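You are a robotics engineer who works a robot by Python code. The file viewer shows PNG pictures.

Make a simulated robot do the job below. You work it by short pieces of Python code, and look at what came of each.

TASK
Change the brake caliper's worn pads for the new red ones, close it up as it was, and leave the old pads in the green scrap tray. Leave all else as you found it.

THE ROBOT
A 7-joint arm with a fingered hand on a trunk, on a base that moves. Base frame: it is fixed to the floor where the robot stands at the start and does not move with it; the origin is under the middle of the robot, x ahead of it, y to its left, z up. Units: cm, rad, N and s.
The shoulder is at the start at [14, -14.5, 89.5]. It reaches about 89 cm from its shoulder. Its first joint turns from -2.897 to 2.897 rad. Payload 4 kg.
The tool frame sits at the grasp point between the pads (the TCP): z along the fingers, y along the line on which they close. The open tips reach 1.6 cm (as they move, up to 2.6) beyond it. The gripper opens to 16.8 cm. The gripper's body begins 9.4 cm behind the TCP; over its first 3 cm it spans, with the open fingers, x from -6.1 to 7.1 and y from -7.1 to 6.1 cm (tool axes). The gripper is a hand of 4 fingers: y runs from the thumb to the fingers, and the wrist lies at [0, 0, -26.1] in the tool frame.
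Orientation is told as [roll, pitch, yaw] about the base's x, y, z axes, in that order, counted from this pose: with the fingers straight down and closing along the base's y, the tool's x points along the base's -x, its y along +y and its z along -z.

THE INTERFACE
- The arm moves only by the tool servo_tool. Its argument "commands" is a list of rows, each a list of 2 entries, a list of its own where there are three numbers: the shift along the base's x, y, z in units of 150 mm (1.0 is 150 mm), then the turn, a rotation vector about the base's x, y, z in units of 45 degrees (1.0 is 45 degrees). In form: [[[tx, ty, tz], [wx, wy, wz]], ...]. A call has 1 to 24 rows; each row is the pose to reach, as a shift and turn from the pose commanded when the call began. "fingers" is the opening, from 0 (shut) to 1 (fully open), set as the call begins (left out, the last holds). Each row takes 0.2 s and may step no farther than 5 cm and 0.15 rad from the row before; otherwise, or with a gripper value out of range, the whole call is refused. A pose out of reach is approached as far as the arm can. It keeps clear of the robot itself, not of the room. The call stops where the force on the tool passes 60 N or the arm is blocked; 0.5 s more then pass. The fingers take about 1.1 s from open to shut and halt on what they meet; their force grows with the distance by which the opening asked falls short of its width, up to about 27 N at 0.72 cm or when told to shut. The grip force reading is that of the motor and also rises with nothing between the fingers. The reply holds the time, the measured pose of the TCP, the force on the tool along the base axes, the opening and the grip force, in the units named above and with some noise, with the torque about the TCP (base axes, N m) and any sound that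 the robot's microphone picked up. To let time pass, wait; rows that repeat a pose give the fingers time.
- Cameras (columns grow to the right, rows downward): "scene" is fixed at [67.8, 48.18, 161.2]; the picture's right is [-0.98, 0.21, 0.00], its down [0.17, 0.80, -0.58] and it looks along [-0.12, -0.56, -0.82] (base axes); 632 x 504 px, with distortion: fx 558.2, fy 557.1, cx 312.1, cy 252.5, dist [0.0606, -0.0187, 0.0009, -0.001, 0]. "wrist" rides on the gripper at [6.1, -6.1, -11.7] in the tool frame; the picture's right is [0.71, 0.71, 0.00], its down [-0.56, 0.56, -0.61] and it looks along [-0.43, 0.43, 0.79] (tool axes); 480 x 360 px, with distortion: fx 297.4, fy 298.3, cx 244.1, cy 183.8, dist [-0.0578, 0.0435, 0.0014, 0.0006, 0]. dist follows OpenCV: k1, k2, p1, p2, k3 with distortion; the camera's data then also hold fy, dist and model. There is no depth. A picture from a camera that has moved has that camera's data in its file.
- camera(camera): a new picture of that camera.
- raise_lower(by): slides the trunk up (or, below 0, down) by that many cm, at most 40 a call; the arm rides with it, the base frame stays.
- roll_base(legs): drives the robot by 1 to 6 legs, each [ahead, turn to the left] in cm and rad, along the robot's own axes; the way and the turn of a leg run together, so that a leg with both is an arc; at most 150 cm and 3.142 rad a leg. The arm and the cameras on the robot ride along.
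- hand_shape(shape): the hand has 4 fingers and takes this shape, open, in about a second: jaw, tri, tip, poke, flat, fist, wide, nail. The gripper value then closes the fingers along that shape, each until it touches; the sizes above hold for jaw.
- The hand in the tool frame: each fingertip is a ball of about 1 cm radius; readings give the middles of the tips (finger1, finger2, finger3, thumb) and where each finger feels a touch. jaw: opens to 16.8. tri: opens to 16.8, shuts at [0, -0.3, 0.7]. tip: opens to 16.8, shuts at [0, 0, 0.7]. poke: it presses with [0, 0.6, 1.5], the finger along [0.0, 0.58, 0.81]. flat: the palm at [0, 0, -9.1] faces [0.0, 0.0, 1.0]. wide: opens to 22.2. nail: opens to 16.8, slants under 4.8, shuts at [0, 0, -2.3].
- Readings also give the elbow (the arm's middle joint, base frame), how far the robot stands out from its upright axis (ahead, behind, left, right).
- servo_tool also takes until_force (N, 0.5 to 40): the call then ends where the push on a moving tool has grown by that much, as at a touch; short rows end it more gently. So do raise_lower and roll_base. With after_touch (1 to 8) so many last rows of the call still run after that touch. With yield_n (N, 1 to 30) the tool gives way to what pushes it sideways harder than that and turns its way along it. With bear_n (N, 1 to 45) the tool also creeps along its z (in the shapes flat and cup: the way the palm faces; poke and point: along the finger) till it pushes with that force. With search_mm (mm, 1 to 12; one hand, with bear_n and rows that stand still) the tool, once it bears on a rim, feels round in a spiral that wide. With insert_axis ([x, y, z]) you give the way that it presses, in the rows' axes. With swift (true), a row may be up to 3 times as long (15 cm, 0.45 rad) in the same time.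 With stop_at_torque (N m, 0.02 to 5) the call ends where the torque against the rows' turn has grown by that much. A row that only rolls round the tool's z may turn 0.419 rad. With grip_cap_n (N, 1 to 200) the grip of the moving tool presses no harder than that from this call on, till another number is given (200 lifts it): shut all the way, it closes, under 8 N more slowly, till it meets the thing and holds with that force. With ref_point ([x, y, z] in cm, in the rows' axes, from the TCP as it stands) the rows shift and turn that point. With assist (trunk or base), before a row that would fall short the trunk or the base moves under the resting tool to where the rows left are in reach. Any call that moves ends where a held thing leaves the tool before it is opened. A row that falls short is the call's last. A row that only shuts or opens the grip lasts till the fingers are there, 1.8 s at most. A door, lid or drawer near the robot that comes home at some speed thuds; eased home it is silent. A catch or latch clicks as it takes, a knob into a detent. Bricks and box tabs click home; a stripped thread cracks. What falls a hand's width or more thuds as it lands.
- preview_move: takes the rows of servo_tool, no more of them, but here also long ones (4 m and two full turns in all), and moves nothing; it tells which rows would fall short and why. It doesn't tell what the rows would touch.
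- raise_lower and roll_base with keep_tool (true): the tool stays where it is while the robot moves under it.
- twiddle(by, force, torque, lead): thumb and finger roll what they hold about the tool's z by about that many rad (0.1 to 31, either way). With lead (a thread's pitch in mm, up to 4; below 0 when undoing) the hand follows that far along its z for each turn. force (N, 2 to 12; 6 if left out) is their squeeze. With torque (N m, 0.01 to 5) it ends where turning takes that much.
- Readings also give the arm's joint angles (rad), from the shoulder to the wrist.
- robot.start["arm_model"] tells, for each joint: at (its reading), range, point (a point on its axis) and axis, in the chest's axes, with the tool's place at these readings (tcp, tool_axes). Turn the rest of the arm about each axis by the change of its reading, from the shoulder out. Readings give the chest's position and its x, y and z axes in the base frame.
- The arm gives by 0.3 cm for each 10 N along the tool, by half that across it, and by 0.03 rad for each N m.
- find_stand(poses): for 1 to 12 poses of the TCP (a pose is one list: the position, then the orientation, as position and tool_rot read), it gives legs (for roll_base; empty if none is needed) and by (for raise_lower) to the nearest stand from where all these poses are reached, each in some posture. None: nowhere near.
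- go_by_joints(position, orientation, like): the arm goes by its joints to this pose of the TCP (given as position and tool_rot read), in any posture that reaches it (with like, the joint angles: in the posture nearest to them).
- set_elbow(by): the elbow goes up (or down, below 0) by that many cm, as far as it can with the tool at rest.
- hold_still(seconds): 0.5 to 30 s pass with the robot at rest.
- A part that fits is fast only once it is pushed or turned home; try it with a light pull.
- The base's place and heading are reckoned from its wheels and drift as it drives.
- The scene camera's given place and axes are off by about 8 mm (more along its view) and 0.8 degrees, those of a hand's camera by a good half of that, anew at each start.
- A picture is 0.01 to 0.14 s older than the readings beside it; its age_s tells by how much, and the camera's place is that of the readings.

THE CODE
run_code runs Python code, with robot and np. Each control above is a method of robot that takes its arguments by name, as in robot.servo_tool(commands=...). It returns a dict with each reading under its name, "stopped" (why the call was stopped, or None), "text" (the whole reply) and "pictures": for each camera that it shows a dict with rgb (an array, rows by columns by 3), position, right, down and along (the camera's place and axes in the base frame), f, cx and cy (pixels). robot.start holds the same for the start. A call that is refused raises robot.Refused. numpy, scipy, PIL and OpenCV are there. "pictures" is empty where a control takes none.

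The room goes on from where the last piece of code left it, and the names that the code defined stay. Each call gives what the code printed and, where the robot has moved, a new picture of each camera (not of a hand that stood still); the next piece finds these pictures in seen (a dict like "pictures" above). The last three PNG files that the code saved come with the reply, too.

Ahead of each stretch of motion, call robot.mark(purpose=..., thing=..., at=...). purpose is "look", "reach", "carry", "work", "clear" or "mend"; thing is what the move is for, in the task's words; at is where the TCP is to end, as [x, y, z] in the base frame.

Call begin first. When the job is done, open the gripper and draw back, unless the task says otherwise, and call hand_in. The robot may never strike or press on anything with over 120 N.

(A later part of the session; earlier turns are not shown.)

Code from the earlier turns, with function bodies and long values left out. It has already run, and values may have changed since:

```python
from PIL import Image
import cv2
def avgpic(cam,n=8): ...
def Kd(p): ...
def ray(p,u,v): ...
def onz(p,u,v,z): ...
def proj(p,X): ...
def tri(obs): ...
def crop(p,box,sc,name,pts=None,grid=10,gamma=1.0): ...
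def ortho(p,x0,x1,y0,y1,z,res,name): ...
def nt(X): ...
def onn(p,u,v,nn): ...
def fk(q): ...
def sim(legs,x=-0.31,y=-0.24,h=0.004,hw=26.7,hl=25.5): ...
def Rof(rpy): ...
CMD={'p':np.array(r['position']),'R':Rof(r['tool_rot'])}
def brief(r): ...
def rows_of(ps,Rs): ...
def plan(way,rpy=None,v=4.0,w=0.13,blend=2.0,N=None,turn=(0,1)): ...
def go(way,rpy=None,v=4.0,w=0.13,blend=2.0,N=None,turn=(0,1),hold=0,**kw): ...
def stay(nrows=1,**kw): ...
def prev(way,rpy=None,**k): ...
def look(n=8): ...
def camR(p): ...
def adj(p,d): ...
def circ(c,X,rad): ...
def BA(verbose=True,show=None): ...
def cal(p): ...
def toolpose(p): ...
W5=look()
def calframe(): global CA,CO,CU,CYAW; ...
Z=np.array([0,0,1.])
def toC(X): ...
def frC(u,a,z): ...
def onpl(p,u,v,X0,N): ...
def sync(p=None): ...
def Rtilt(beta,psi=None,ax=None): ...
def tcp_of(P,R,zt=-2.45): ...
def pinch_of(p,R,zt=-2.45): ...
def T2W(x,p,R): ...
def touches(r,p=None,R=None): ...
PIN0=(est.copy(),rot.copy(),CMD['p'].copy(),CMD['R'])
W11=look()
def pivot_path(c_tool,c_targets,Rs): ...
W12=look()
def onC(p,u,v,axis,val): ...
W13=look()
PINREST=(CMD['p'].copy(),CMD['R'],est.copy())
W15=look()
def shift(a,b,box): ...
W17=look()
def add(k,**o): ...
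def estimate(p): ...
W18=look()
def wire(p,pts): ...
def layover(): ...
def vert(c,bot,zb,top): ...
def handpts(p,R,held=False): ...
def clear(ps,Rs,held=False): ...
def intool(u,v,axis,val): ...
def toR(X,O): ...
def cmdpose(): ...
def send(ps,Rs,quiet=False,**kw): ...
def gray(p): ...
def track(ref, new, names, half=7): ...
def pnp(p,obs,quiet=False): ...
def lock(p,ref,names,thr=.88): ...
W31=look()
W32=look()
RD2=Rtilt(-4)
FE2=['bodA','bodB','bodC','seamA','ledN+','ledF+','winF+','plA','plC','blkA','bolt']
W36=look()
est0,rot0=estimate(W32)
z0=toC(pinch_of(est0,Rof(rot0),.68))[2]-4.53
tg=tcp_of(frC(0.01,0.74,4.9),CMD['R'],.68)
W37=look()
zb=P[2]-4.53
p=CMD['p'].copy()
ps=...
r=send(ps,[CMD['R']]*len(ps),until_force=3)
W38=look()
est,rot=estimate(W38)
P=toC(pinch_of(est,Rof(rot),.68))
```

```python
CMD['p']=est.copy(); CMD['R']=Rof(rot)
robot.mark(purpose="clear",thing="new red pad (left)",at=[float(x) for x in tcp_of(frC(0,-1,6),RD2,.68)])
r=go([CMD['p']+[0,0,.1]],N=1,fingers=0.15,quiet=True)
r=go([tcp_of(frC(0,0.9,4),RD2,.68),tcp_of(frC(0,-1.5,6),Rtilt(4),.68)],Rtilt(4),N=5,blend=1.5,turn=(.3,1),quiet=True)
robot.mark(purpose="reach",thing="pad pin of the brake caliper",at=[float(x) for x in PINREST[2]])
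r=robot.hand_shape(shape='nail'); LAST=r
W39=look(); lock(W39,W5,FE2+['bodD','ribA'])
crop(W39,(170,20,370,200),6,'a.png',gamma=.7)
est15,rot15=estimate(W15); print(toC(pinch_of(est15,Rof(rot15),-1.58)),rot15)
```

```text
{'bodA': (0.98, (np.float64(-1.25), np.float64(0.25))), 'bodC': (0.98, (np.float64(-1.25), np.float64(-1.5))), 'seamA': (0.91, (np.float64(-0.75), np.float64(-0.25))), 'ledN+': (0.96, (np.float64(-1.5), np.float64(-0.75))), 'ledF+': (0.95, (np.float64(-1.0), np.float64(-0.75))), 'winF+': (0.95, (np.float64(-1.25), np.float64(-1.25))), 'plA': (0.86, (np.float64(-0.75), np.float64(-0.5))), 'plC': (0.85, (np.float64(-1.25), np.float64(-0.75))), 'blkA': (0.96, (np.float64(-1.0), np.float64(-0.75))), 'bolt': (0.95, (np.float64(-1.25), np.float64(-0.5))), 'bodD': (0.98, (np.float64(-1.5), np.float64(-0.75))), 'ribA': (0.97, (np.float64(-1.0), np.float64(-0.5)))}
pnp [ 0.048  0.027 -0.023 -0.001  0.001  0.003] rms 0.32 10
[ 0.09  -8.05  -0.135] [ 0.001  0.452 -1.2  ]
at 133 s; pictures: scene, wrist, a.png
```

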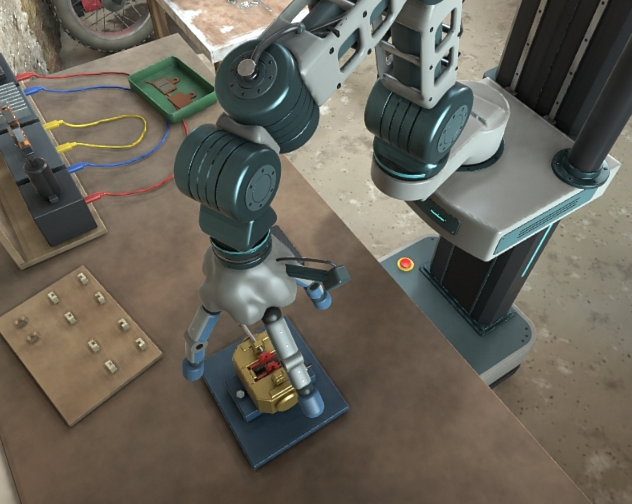

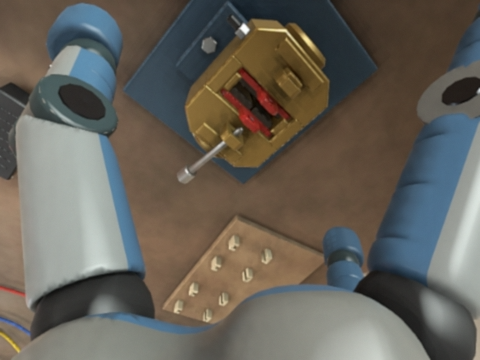

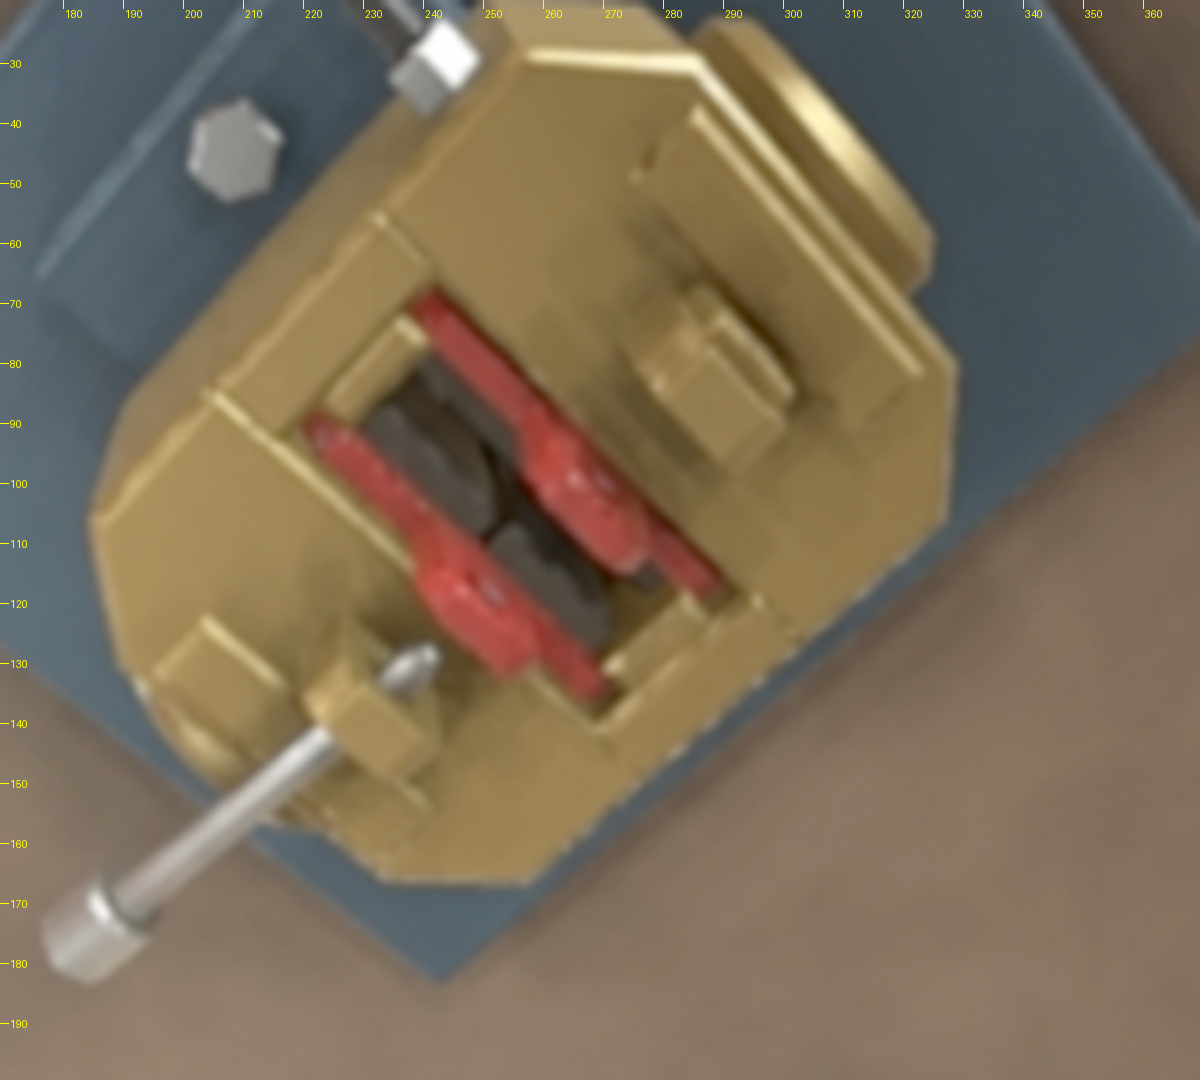

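```python
lock(W18,W17,['bodB','bodC','ledN+','ledF+','winF+','plA','blkA','bolt'])
X,e=tri([(cal(W39),185,175.5),(cal(W17),196.3,159.7),(cal(W15),252.5,185.5),(cal(W18),182.5,196.7)]); print('head',toC(X),e); HD=toC(X)
X,e=tri([(cal(W39),242,127.5),(cal(W17),251,122.5),(cal(W15),352,84)]); print('tip',toC(X),e)
est,rot=estimate(W39); CMD['p']=(est+CMD['p'])/2
RP=Rtilt(27); ct=np.array([0,0,-1.58])
tg=tcp_of(frC(HD[0],HD[1]-0.15,HD[2]+1.6),RP,-1.58)
ps,Rs=plan([tg+[0,0,3.5],tg],RP,blend=3,turn=(0,.8),N=10)
print(robot.preview_move(commands=rows_of(ps,Rs))['text'])
for p_,R_ in zip(ps,Rs): print([toC(T2W(x,p_,R_))[1:].round(1) for x in ([12.35,0,-1.2],[0,0,1.8],[0,0,-1.3],[-12.35,0,-1.2])])
```

```text
{'bodB': (0.8, (np.float64(-0.25), np.float64(-1.5))), 'bodC': (0.88, (np.float64(0.0), np.float64(-0.75))), 'ledN+': (0.94, (np.float64(0.5), np.float64(0.0))), 'ledF+': (0.93, (np.float64(0.0), np.float64(0.25))), 'winF+': (0.97, (np.float64(-0.25), np.float64(0.25))), 'plA': (0.92, (np.float64(-0.25), np.float64(0.0))), 'blkA': (0.87, (np.float64(-0.25), np.float64(0.5))), 'bolt': (0.96, (np.float64(0.25), np.float64(-0.5)))}
pnp [-0.016  0.002  0.004 -0.     0.001 -0.   ] rms 0.32 6
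head [-0.055 -7.625 -0.034] [0.12740632302757549, 0.027360576246358095, 0.05533652547493934, 0.099441949539929]
tip [-0.031 -1.491  1.091] [0.0030726693223433396, 0.02578936077824106, 0.022839384648547595]
every row is in reach
fingertips at the last pose, as now bent (base frame): [[67.1, 21.4, 99.9], [79.3, 15.3, 92.6], [75.2, 0.9, 88.6], [62.2, 8.6, 92.5]]
[array([10.5,  8.8]), array([-1.6,  4.8]), array([-1.8,  7.9]), array([-14.1,   6.8])]
[array([9.8, 8.9]), array([-2.1,  4.5]), array([-2.4,  7.6]), array([-14.7,   6. ])]
[array([8.7, 9.1]), array([-2.9,  4. ]), array([-3.5,  7. ]), array([-15.6,   4.7])]
[array([7.3, 9.3]), array([-4. ,  3.4]), array([-4.7,  6.4]), array([-16.7,   3.2])]
[array([5.8, 9.4]), array([-4.9,  2.6]), array([-5.9,  5.6]), array([-17.6,   1.6])]
[array([4.6, 9.2]), array([-5.7,  1.7]), array([-6.8,  4.5]), array([-18.2,  -0.3])]
[array([3.6, 8.7]), array([-6.1,  0.5]), array([-7.5,  3.3]), array([-18.5,  -2.3])]
[array([3.4, 7.7]), array([-6.2, -0.6]), array([-7.6,  2.2]), array([-18.6,  -3.5])]
[array([3.4, 7.1]), array([-6.2, -1.2]), array([-7.6,  1.5]), array([-18.6,  -4.2])]
[array([3.4, 6.8]), array([-6.2, -1.4]), array([-7.6,  1.3]), array([-18.6,  -4.4])]
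at 133 s; pictures: scene, wrist
```

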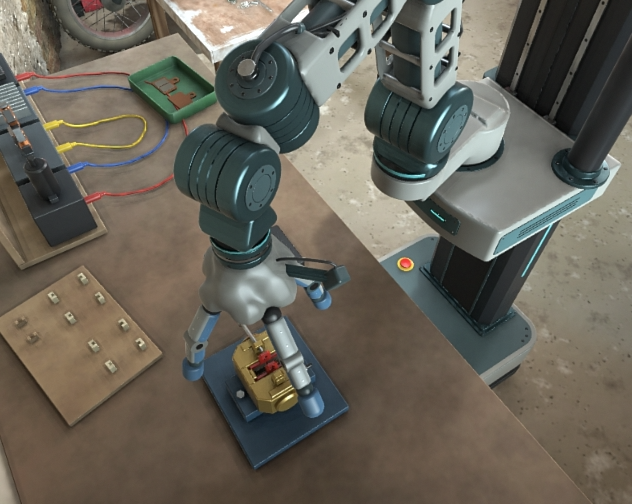

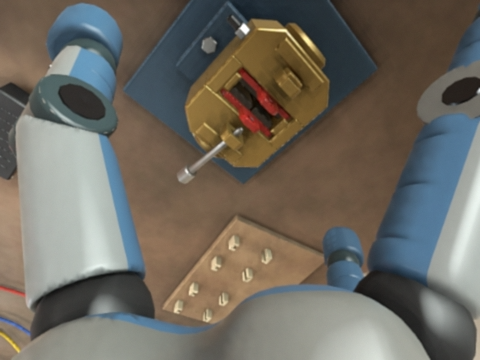

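```python
r=send(ps+[ps[-1]],Rs+[Rs[-1]],fingers=0.125); print(r['fingertips'])
W40=look(); lock(W40,W15,['bodA','bodD','seamA','seamD','ribA','plA','plD','ledF+','bolt'],thr=.85); est,rot=estimate(W40); P=toC(pinch_of(est,Rof(rot),-1.58)); print(P,rot)
crop(W40,(220,50,400,230),6,'a.png',gamma=.6,pts=wire(W40,[HD]))
```

```text
stop: None | pos [71.02, 11.69, 93.21] rot [0.0, 0.473, -1.196] F [0.2, 0.8, 0.1] T [0.0, 0.0, 0.03] w 2.24 gf 0.0
    joint angles: [0.002, 0.141, 0.302, 2.108, -0.628, 0.693, 0.279]
    joints allow a turn about the tool's z of: [2.793, -3.491]
[[12.3, 0.05, -1.18], [-0.02, 2.0, -2.5], [-12.28, 0.08, -1.17], [-0.02, -1.83, -2.54]]
{'bodA': (0.9, (np.float64(1.25), np.float64(2.75))), 'bodD': (0.9, (np.float64(1.25), np.float64(0.5))), 'seamA': (0.94, (np.float64(0.5), np.float64(3.0))), 'seamD': (0.89, (np.float64(-0.25), np.float64(1.75))), 'ribA': (0.93, (np.float64(0.5), np.float64(2.0))), 'plA': (0.59, (np.float64(1.75), np.float64(1.5))), 'plD': (0.83, (np.float64(-4.0), np.float64(4.0))), 'ledF+': (0.89, (np.float64(-0.25), np.float64(2.0)))}
pnp [-0.039 -0.043 -0.141  0.001 -0.001  0.001] rms 0.42 6
[-0.04  -7.784  1.506] [ 0.002  0.475 -1.197]
at 136 s; pictures: scene, wrist, a.png
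```

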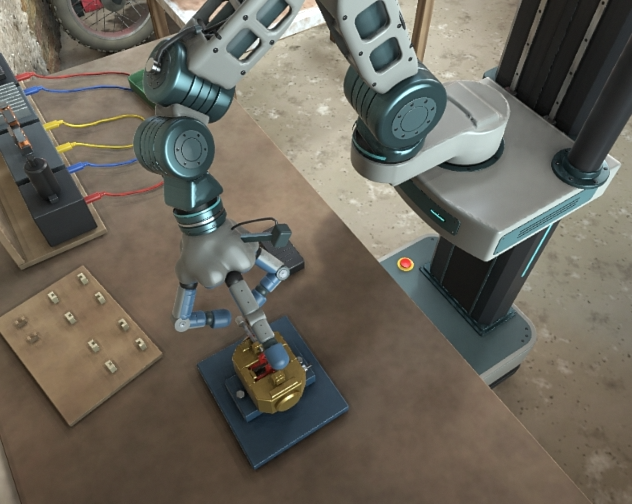

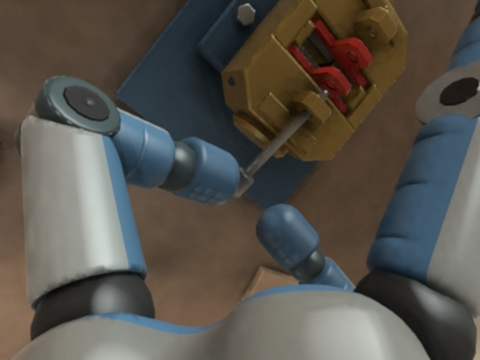

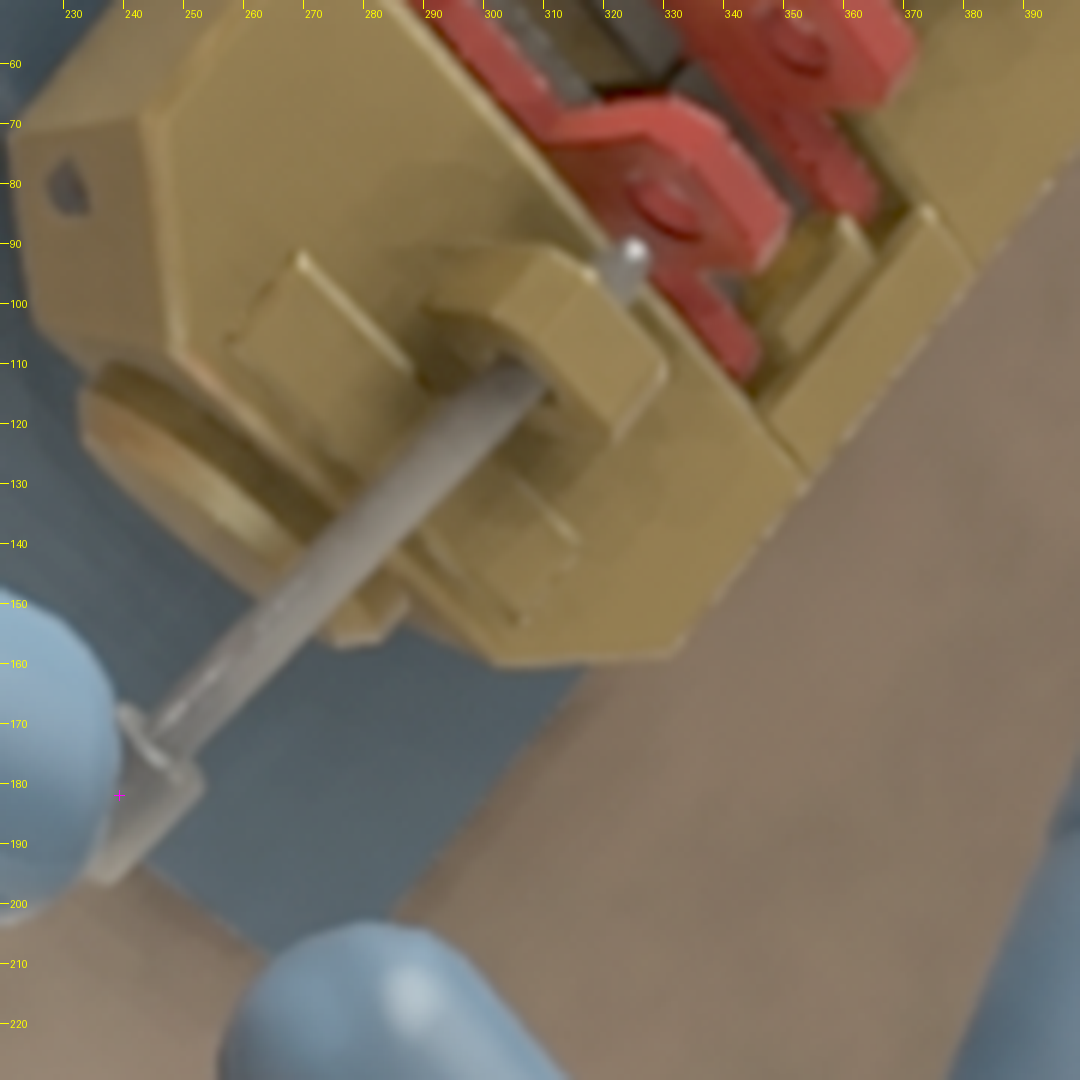

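```python
r=go([CMD['p']-0.13*CA+[0,0,-1.6]],N=4,quiet=True)
W41=look(); lock(W41,W15,['bodA','bodD','seamA','seamD','ribA','ledF+'],thr=.85); est,rot=estimate(W41); P=toC(pinch_of(est,Rof(rot),-1.58)); print(P,rot)
print('head vs release',shift(W15,W41,(240,160,285,205)))
crop(W41,(220,50,400,230),6,'a.png',gamma=.6,pts=[(252.5,185.5)])
```

```text
{'bodA': (0.76, (np.float64(2.5), np.float64(1.25))), 'bodD': (0.93, (np.float64(0.25), np.float64(0.75))), 'seamA': (0.97, (np.float64(0.0), np.float64(1.25))), 'seamD': (0.93, (np.float64(-0.25), np.float64(1.0))), 'ribA': (0.85, (np.float64(0.75), np.float64(1.5))), 'ledF+': (0.91, (np.float64(-0.25), np.float64(1.25)))}
pnp [-0.021 -0.033 -0.033  0.001  0.     0.   ] rms 0.24 5
[-0.095 -7.88  -0.091] [ 0.001  0.476 -1.197]
head vs release (array([-0.265,  3.871], dtype=float32), 0.904)
at 137 s; pictures: scene, wrist, a.png
```

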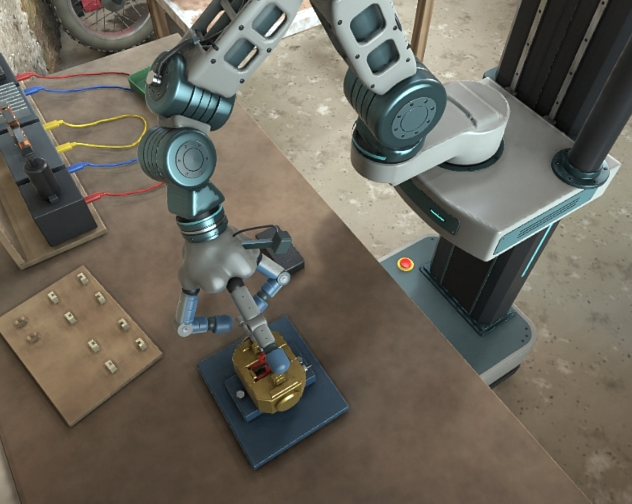

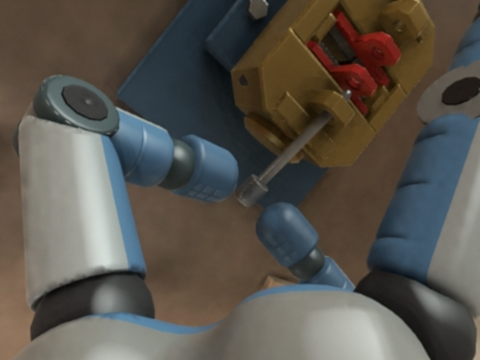

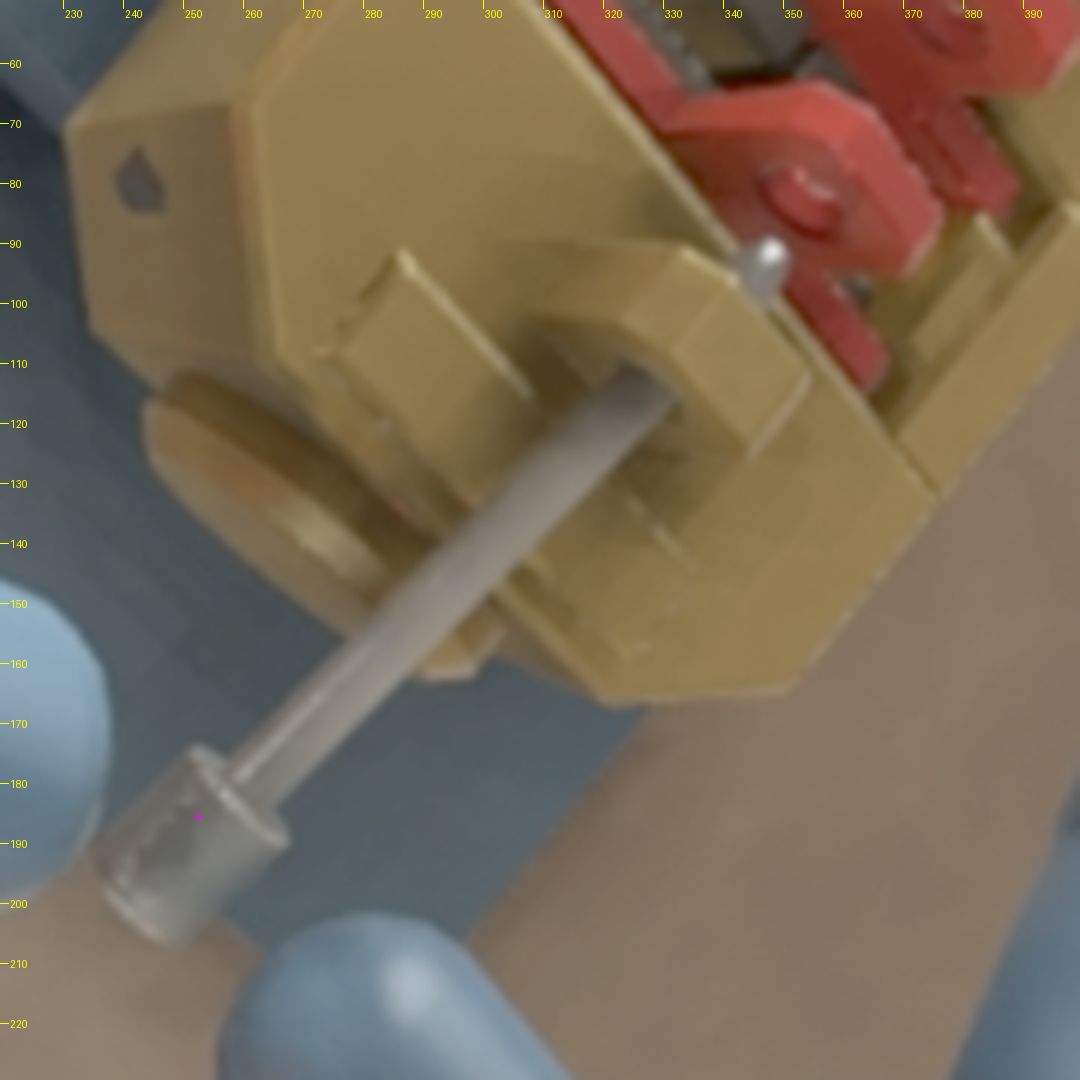

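```python
r=go([CMD['p']+0.04*CU],N=1,hold=1,fingers=0.0,grip_cap_n=12); print(touches(r))
robot.mark(purpose="work",thing="pad pin of the brake caliper (push it home)",at=[float(x) for x in PIN0[0]])
if r['grasp_force']>3:
    r=go([CMD['p']+[0,0,0.9]+0.05*CU],N=4,until_force=4)
W42=look(); lock(W42,W13,['bodA','bodD','seamA','seamD','ribA','ledF+','winF+'],thr=.85); est,rot=estimate(W42); P=toC(pinch_of(est,Rof(rot),-1.58)); print(P,rot,touches(r))
crop(W42,(220,40,400,220),6,'a.png',gamma=.6,pts=wire(W42,[(0,a,.85) for a in(-7,-6,-5,-4,-2.85,-1.15,.8,2.2)]))
```

```text
stop: None | pos [71.06, 11.59, 91.62] rot [0.0, 0.473, -1.198] F [-0.1, -0.3, 1.1] T [-0.01, 0.01, -0.02] w 0.17 gf 10.6
    touch: [-, [0.16, 0.68, -1.39], -, [-0.03, -0.54, -1.48]]
    joint angles: [0.002, 0.138, 0.34, 2.124, -0.604, 0.649, 0.244]
    joints allow a turn about the tool's z of: [2.793, -3.491]
[None, array([ 0.59, -7.65, -0.19]), None, array([-0.63, -7.86, -0.19])]
stop: None | pos [70.98, 11.54, 92.51] rot [0.0, 0.471, -1.198] F [0.1, 0.2, 0.3] T [-0.04, -0.03, -0.05] w 0.03 gf 12.1
    touch: [-, [-0.12, 0.57, -1.23], -, [-0.21, -0.52, -1.44]]
    joint angles: [0.003, 0.14, 0.319, 2.115, -0.616, 0.675, 0.262]
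    joints allow a turn about the tool's z of: [2.793, -3.491]
{'bodA': (0.83, (np.float64(1.0), np.float64(0.25))), 'bodD': (0.92, (np.float64(1.25), np.float64(0.25))), 'seamA': (0.93, (np.float64(0.75), np.float64(-0.25))), 'seamD': (0.91, (np.float64(1.25), np.float64(-0.25))), 'ribA': (0.87, (np.float64(0.5), np.float64(-0.5))), 'ledF+': (0.86, (np.float64(1.5), np.float64(-0.25))), 'winF+': (0.97, (np.float64(1.5), np.float64(0.0)))}
pnp [-0.006 -0.009  0.061  0.    -0.002 -0.   ] rms 0.21 6
[ 0.036 -7.956  0.828] [-0.001  0.472 -1.197] [None, array([ 0.61, -7.9 ,  0.46]), None, array([-0.48, -8.08,  0.61])]
at 140 s; pictures: scene, wrist, a.png
```

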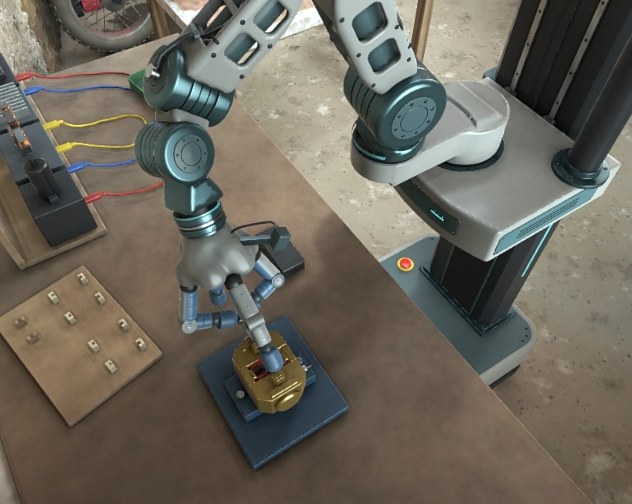

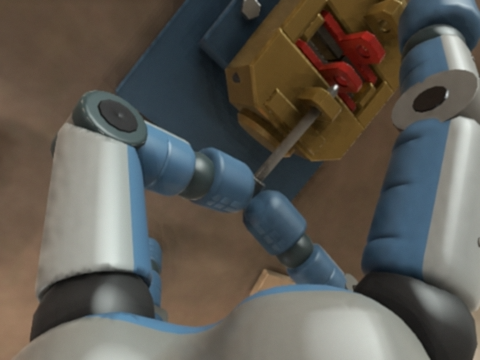

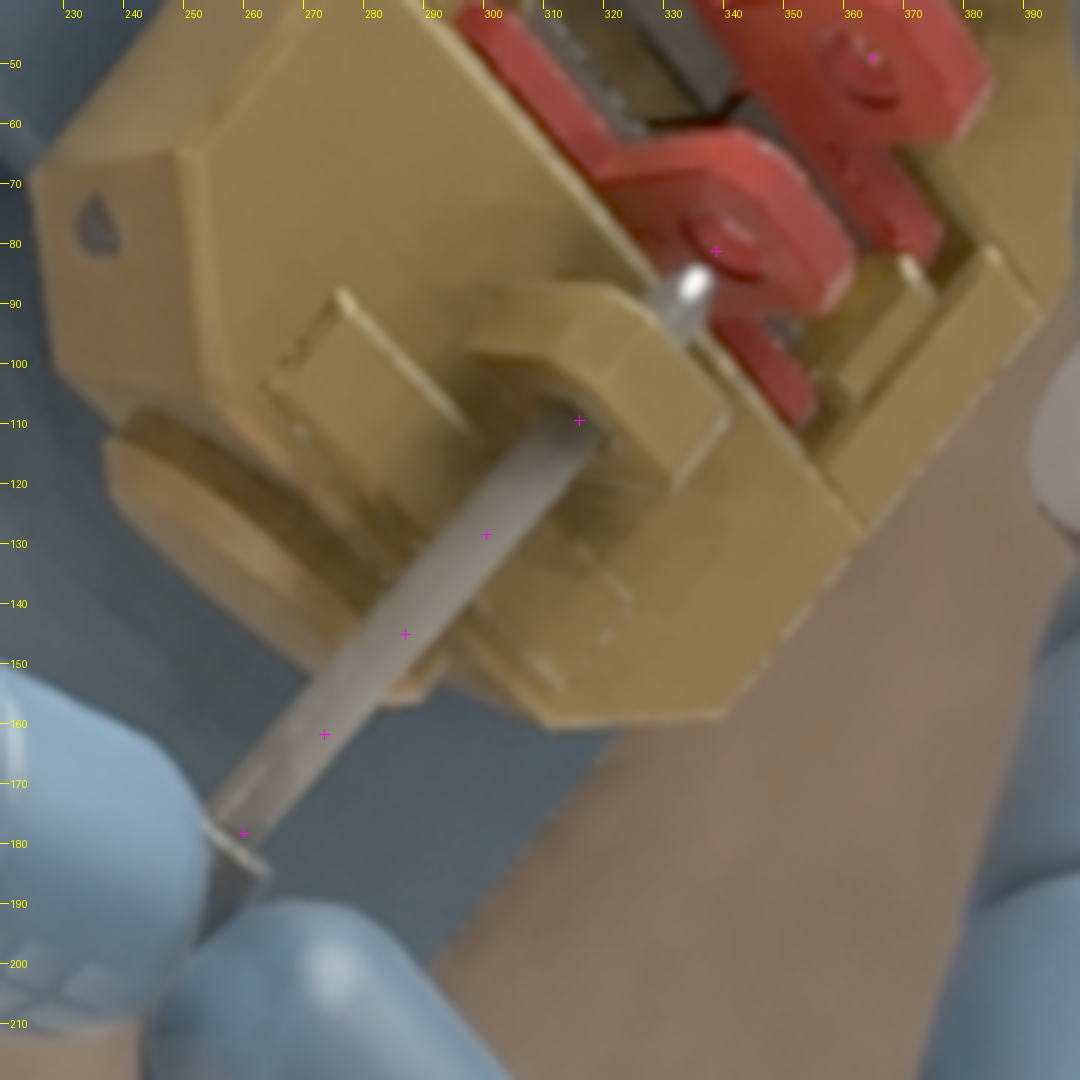

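```python
p=CMD['p'].copy()+[0,0,.15]-0.02*CU
ps=[p+d*CA for d in(.1,.35,.65,1.0,1.4,1.8,2.15,2.45,2.75,3.0)]
r=send(ps,[CMD['R']]*len(ps),until_force=4); print(r['fingertips'])
W43=look(); lock(W43,W12,['bodA','bodD','seamA','seamD','ribA','ledF+','winF+','ledN+'],thr=.85); est,rot=estimate(W43); P=toC(pinch_of(est,Rof(rot),-1.58)); print(P,rot,touches(r))
crop(W43,(220,40,400,220),6,'a.png',gamma=.6,pts=wire(W43,[(0,a,.85) for a in(-4,-2.85,-1.15,.8,2.2)]))
```

```text
stop: stopped in row 10: the force on the tool changed by as much as was asked; the commanded pose now lies on the row's line, as far along as the tool got | pos [70.1, 13.97, 92.71] rot [0.002, 0.473, -1.195] F [-1.6, 0.1, 1.7] T [-0.03, -0.03, 0.09] w 0.01 gf 12.4
    touch: [-, [-0.13, 0.57, -1.26], -, [-0.1, -0.5, -1.25]]
    joint angles: [-0.04, 0.127, 0.316, 2.11, -0.613, 0.656, 0.311]
    joints allow a turn about the tool's z of: [2.793, -3.491]
    stopped in row 10: the force on the tool changed by as much as was asked; the commanded pose now lies on the row's line, as far along as the tool got
[[9.65, -0.02, 0.68], [0.0, 1.18, -2.19], [-9.7, 0.03, 0.52], [0.01, -1.07, -2.21]]
{'bodA': (0.81, (np.float64(-0.75), np.float64(1.0))), 'bodD': (0.74, (np.float64(1.5), np.float64(1.0))), 'seamA': (0.96, (np.float64(0.0), np.float64(-0.25))), 'seamD': (0.88, (np.float64(1.25), np.float64(1.0))), 'ribA': (0.78, (np.float64(1.0), np.float64(1.0))), 'ledF+': (0.9, (np.float64(1.5), np.float64(1.0))), 'winF+': (0.97, (np.float64(1.0), np.float64(0.5))), 'ledN+': (0.97, (np.float64(0.75), np.float64(0.0)))}
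pnp [-0.003 -0.036  0.133  0.001 -0.001 -0.001] rms 0.27 5
[-0.028 -5.381  0.968] [ 0.001  0.476 -1.194] [None, array([ 0.54, -5.35,  0.62]), None, array([-0.53, -5.32,  0.63])]
at 143 s; pictures: scene, wrist, a.png
```

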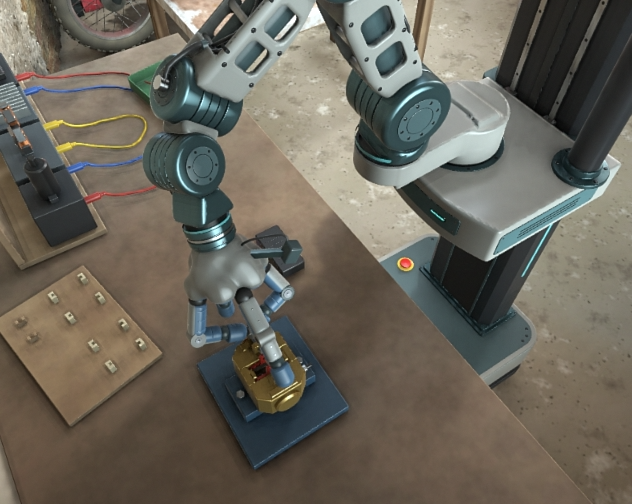

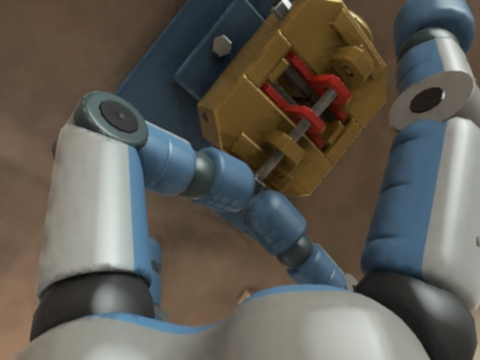

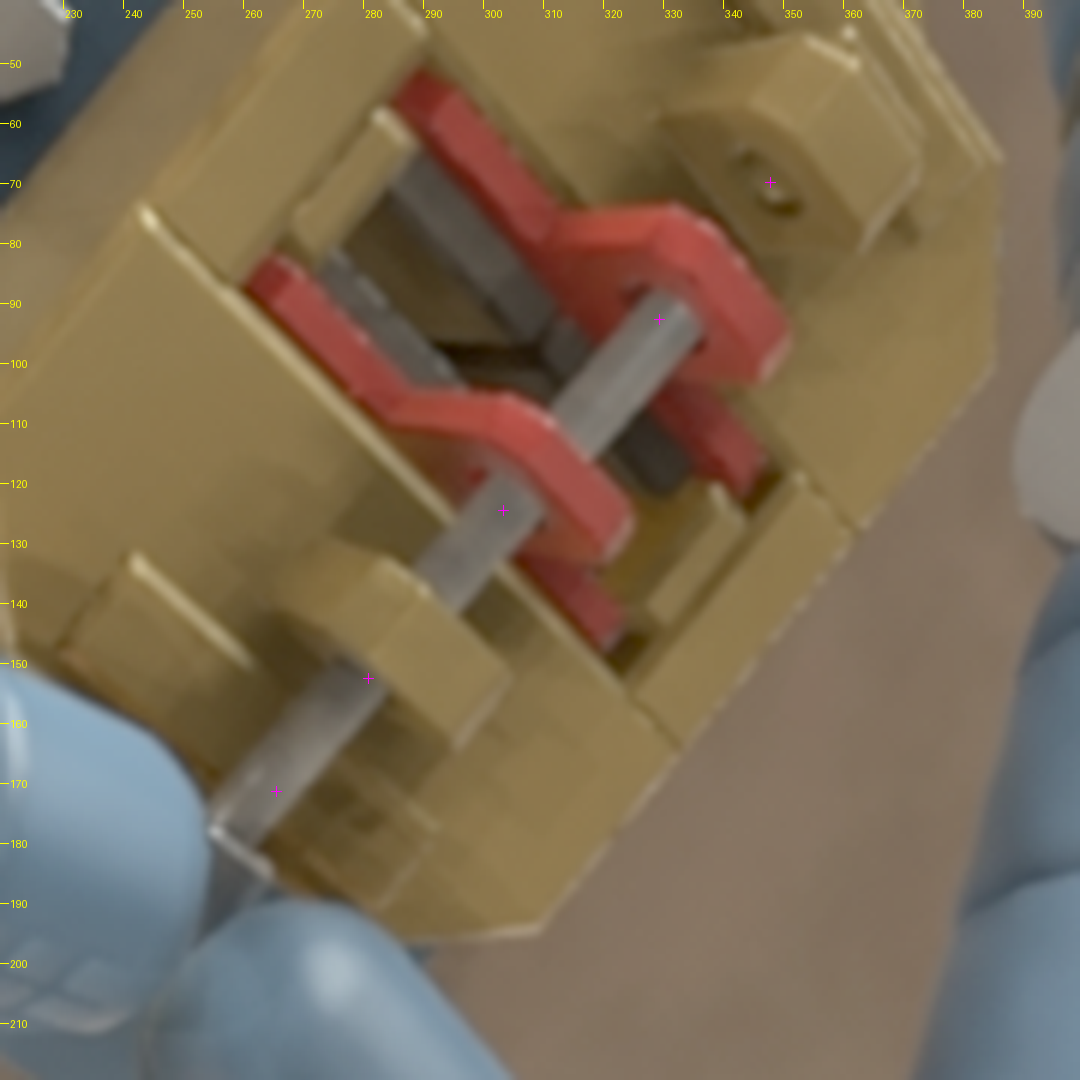

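```python
ct=np.array([0,0,-1.35]); c0=T2W(ct,est,Rof(rot)); print(toC(c0))
CMD['p']=(CMD['p']+est)/2
c1=frC(-0.02,toC(c0)[1],0.88)
bs=[24,21,18,16,14]; ds=[0,.1,.25,.45,.7]
ps,Rs=pivot_path(ct,[c1+d*CA for d in ds],[Rtilt(b) for b in bs])
print([toC(T2W([9.7,0,.55],p,R)).round(1) for p,R in zip(ps,Rs)])
r=send(ps,Rs,until_force=6); print(r['fingertips'])
W44=look(); lock(W44,W11,['bodA','bodD','seamA','seamD','ribA','ledF+','winF+','ledN+'],thr=.85); est,rot=estimate(W44); P=toC(pinch_of(est,Rof(rot),-1.35)); print(P,rot,touches(r))
crop(W44,(220,40,400,220),6,'a.png',gamma=.6,pts=wire(W44,[(0,a,.85) for a in(-4,-2.85,-1.15,.8,2.2)]))
```

```text
[-0.028 -5.276  0.764]
[array([-0. ,  4.4,  3.1]), array([-0. ,  4.6,  2.6]), array([-0. ,  4.8,  2.1]), array([-0. ,  5. ,  1.7]), array([-0. ,  5.3,  1.4])]
stop: None | pos [70.06, 14.2, 92.72] rot [-0.002, 0.247, -1.199] F [-0.6, -0.3, 2.1] T [0.01, 0.0, 0.02] w 0.01 gf 11.7
    touch: [-, [-0.27, 0.51, -1.25], -, [-0.04, -0.49, -1.24]]
    joint angles: [-0.154, 0.063, 0.257, 2.072, -0.342, 0.763, 0.34]
    joints allow a turn about the tool's z of: [2.793, -3.491]
[[9.65, -0.02, 0.68], [0.0, 1.18, -2.19], [-9.7, 0.03, 0.52], [0.01, -1.07, -2.21]]
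{'bodA': (0.88, (np.float64(-0.25), np.float64(3.75))), 'bodD': (0.69, (np.float64(0.75), np.float64(-0.25))), 'seamA': (0.78, (np.float64(-0.75), np.float64(1.5))), 'seamD': (0.55, (np.float64(-0.75), np.float64(0.25))), 'ribA': (0.75, (np.float64(0.5), np.float64(1.5))), 'ledF+': (0.85, (np.float64(-0.25), np.float64(2.5))), 'winF+': (0.96, (np.float64(-1.0), np.float64(1.25))), 'ledN+': (0.97, (np.float64(-1.5), np.float64(1.25)))}
pnp [ 0.024 -0.08  -0.013  0.001 -0.     0.003] rms 0.76 4
[-0.007 -4.632  0.834] [-0.004  0.248 -1.198] [None, array([ 0.5 , -4.87,  0.67]), None, array([-0.5 , -4.64,  0.72])]
at 144 s; pictures: scene, wrist, a.png
```

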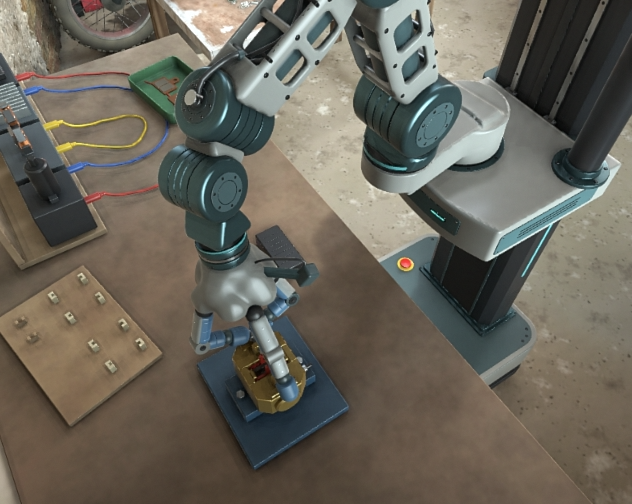

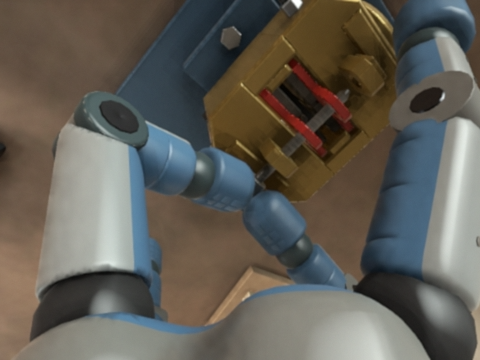

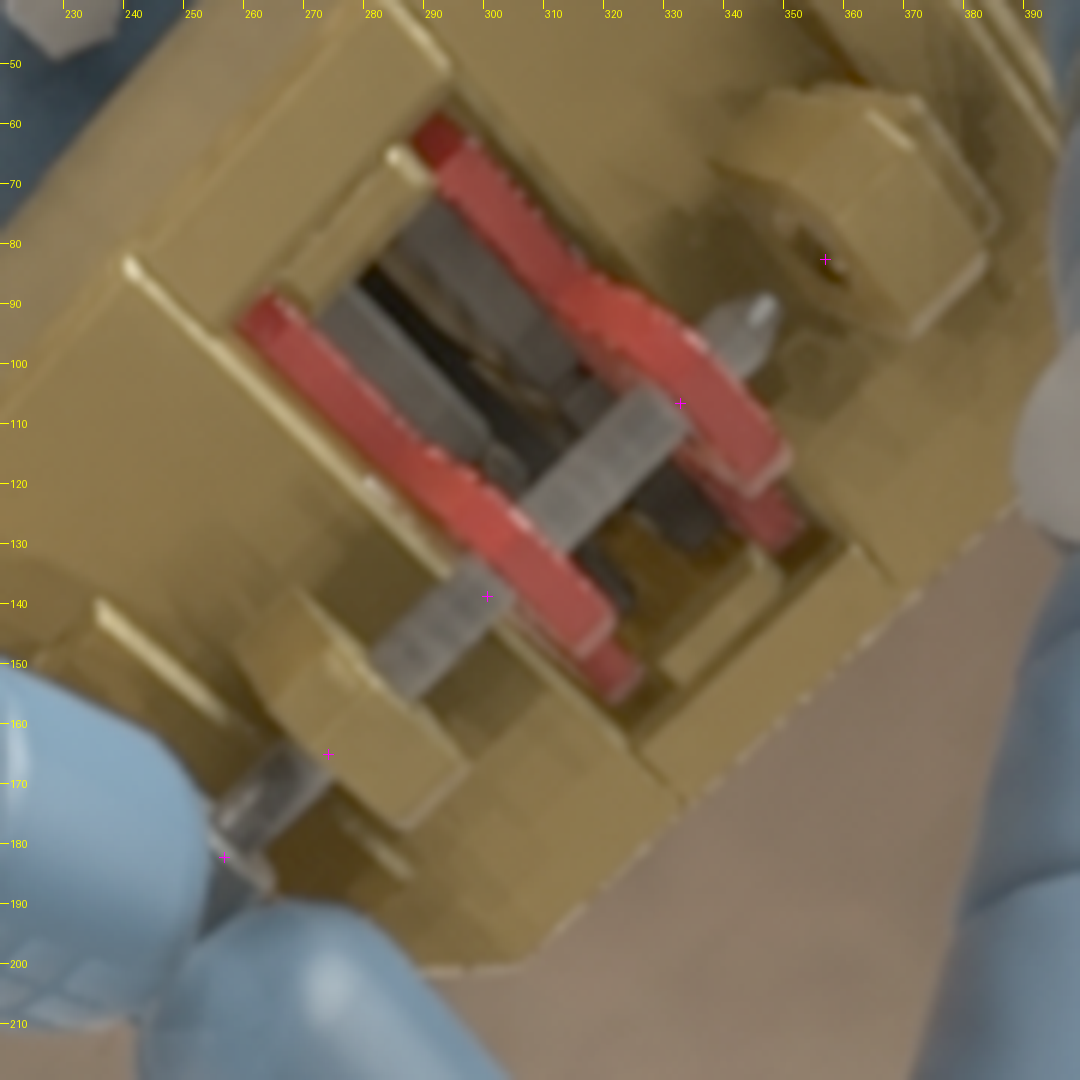

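```python
print('head face',onC(W44,259.5,182,2,1.1),'boss',onC(W44,276,167,2,1.5),'tip',onC(W44,348.5,88.5,2,.85))
p=CMD['p'].copy()+[0,0,.08]
ps=[p+d*CA for d in(.1,.3,.5,.7,.85,1.0,1.15,1.3,1.45)]
r=send(ps,[CMD['R']]*len(ps),until_force=10); print(r['fingertips'])
W45=look(); lock(W45,W44,['bodA','bodD','seamA','seamD','ribA','ledF+','winF+','ledN+'],thr=.85); est,rot=estimate(W45); P=toC(pinch_of(est,Rof(rot),-1.35)); print(P,rot,touches(r))
crop(W45,(220,60,400,240),6,'a.png',gamma=.6)
```

```text
head face [-0.058 -3.848  1.1  ] boss [-0.225 -2.763  1.5  ] tip [-0.096  1.778  0.85 ]
stop: None | pos [69.7, 15.25, 92.84] rot [0.003, 0.241, -1.201] F [1.9, -7.2, 0.6] T [0.12, 0.02, 0.05] w 0.01 gf 12.2
    touch: [-, [-0.33, 0.54, -1.35], -, [0.02, -0.48, -1.3]]
    joint angles: [-0.176, 0.054, 0.257, 2.068, -0.33, 0.754, 0.363]
    joints allow a turn about the tool's z of: [2.793, -3.665]
[[9.65, -0.02, 0.68], [0.0, 1.18, -2.19], [-9.7, 0.03, 0.52], [0.01, -1.07, -2.21]]
{'bodA': (0.76, (np.float64(0.75), np.float64(-4.0))), 'bodD': (0.04, (np.float64(4.0), np.float64(-4.0))), 'seamA': (0.97, (np.float64(1.5), np.float64(-0.75))), 'seamD': (0.57, (np.float64(-2.0), np.float64(-3.75))), 'ribA': (0.53, (np.float64(0.0), np.float64(4.0))), 'ledF+': (0.95, (np.float64(2.25), np.float64(0.25))), 'winF+': (0.94, (np.float64(2.0), np.float64(-0.25))), 'ledN+': (0.99, (np.float64(2.0), np.float64(-1.0)))}
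pnp [-0.058  0.007  0.085  0.    -0.001 -0.001] rms 0.22 4
[-0.065 -3.582  0.941] [ 0.003  0.241 -1.2  ] [None, array([ 0.47, -3.9 ,  0.86]), None, array([-0.55, -3.55,  0.9 ])]
at 146 s; pictures: scene, wrist, a.png
```

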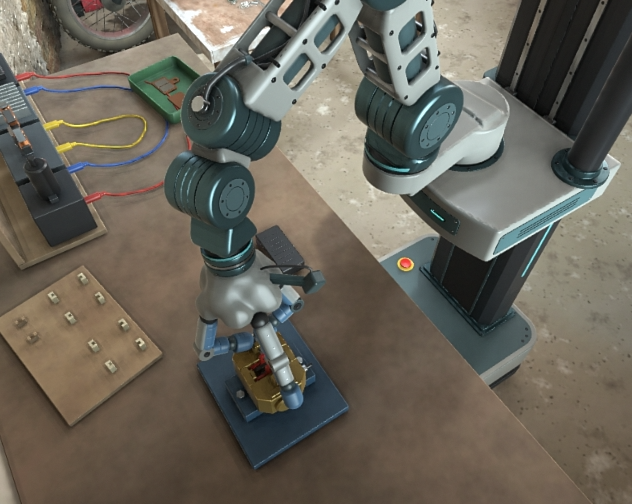

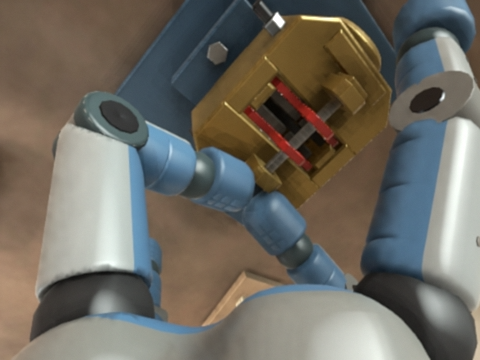

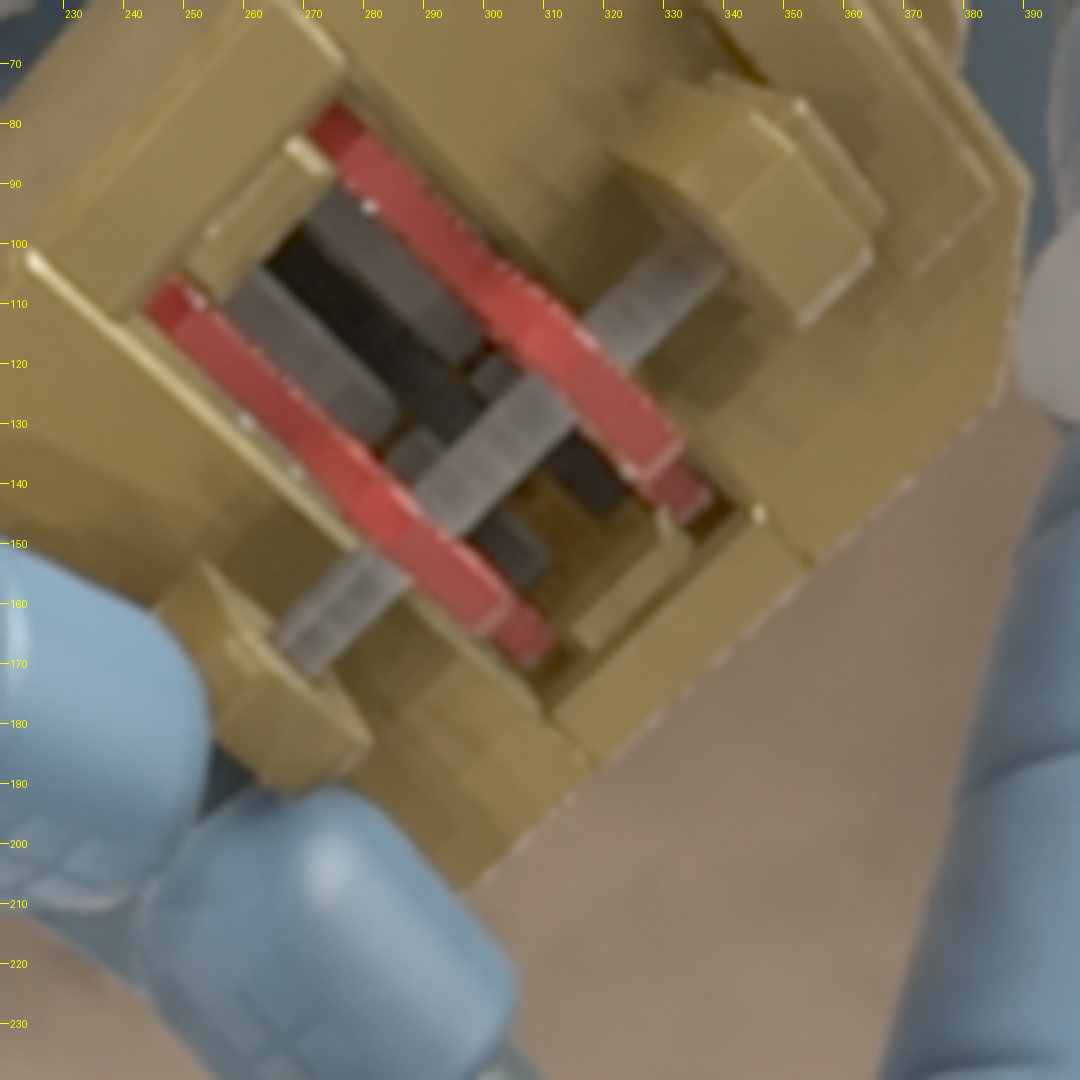

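```python
r=go([CMD['p']+0.25*CA],N=2,hold=2,grip_cap_n=20)
W46=look(); print('caliper shift px',shift(W45,W46,(260,70,390,200)),'head',shift(W45,W46,(250,175,266,197)))
```

```text
stop: None | pos [69.7, 15.26, 92.82] rot [0.004, 0.245, -1.204] F [2.8, -11.4, -0.6] T [0.16, 0.03, 0.05] w 0.01 gf 19.8
    mean force: [2.23, -11.2, 0.43]
    touch: [-, [-0.38, 0.58, -1.35], -, [0.01, -0.46, -1.3]]
    joint angles: [-0.178, 0.056, 0.257, 2.068, -0.33, 0.754, 0.367]
    joints allow a turn about the tool's z of: [2.793, -3.665]
caliper shift px (array([-0.362, -0.1  ], dtype=float32), 0.98) head (array([0.066, 0.154], dtype=float32), 0.996)
at 147 s; pictures: scene, wrist
```

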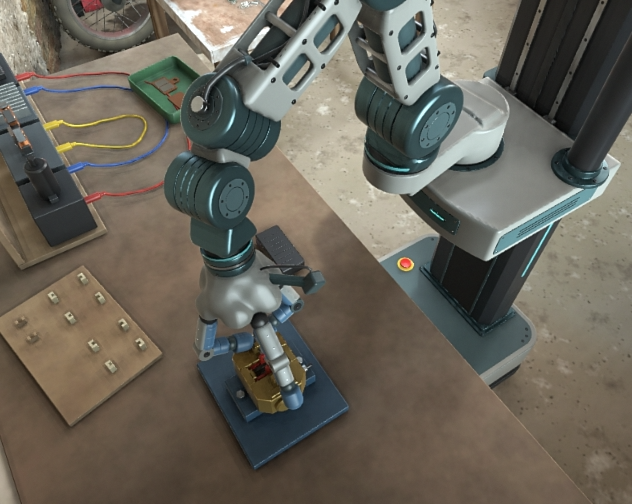

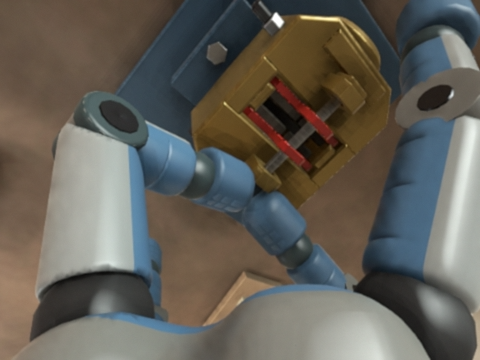

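```python
r=go([CMD['p']-0.55*CA],N=2,quiet=True); print(r['contact_force'])
robot.mark(purpose="clear",thing="pad pin of the brake caliper",at=[float(x) for x in tcp_of(frC(0,-3.5,8.5),Rtilt(0),-2.3)])
r=stay(1,fingers=0.125,quiet=True)
r=go([CMD['p']+[0,0,2.5],tcp_of(frC(0,-3.6,8.6),Rtilt(0),-2.3)],Rtilt(0),N=6,blend=1.5,turn=(.3,1),hold=1)
W47=look(); lock(W47,W5,FE2+['bodD','ribA'])
def rect(p,z,box=(-3,3,-5,4),res=.0125):
    us=np.arange(box[0],box[1],res); as_=np.arange(box[2],box[3],res); U,A=np.meshgrid(us,as_,indexing='ij')
    uv=proj(cal(p),CO+U.reshape(-1,1)*CU+A.reshape(-1,1)*CA+z*Z).reshape(*U.shape,2).astype(np.float32)
    return (255*(cv2.remap(p['rgb'],uv[...,0],uv[...,1],cv2.INTER_CUBIC)/255.)**.7).astype(np.uint8)
Image.fromarray(np.vstack([rect(W5,.85),rect(W47,.85)])).save('a.png')
```

```text
[0.7, -4.7, 0.0]
stop: None | pos [69.76, 14.84, 99.34] rot [0.003, 0.002, -1.201] F [-0.6, 0.2, 0.7] T [0.0, 0.0, -0.01] w 2.13 gf 0.1
    joint angles: [-0.276, -0.035, 0.159, 1.901, 0.0, 1.079, 0.318]
    joints allow a turn about the tool's z of: [2.793, -3.491]
{'bodA': (0.99, (np.float64(0.0), np.float64(0.75))), 'bodC': (0.97, (np.float64(-0.5), np.float64(-0.5))), 'seamA': (0.9, (np.float64(0.5), np.float64(1.0))), 'ledN+': (0.97, (np.float64(-0.25), np.float64(0.5))), 'ledF+': (0.92, (np.float64(0.0), np.float64(0.75))), 'winF+': (0.97, (np.float64(0.0), np.float64(0.75))), 'plA': (0.88, (np.float64(-0.5), np.float64(1.0))), 'plC': (0.96, (np.float64(-0.75), np.float64(0.25))), 'blkA': (0.93, (np.float64(0.0), np.float64(0.25))), 'bolt': (0.95, (np.float64(-0.25), np.float64(0.75))), 'bodD': (0.99, (np.float64(-0.25), np.float64(-0.25))), 'ribA': (0.96, (np.float64(0.25), np.float64(0.5)))}
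pnp [-0.031 -0.014 -0.034  0.001  0.001  0.002] rms 0.32 12
at 151 s; pictures: scene, wrist, a.png
```

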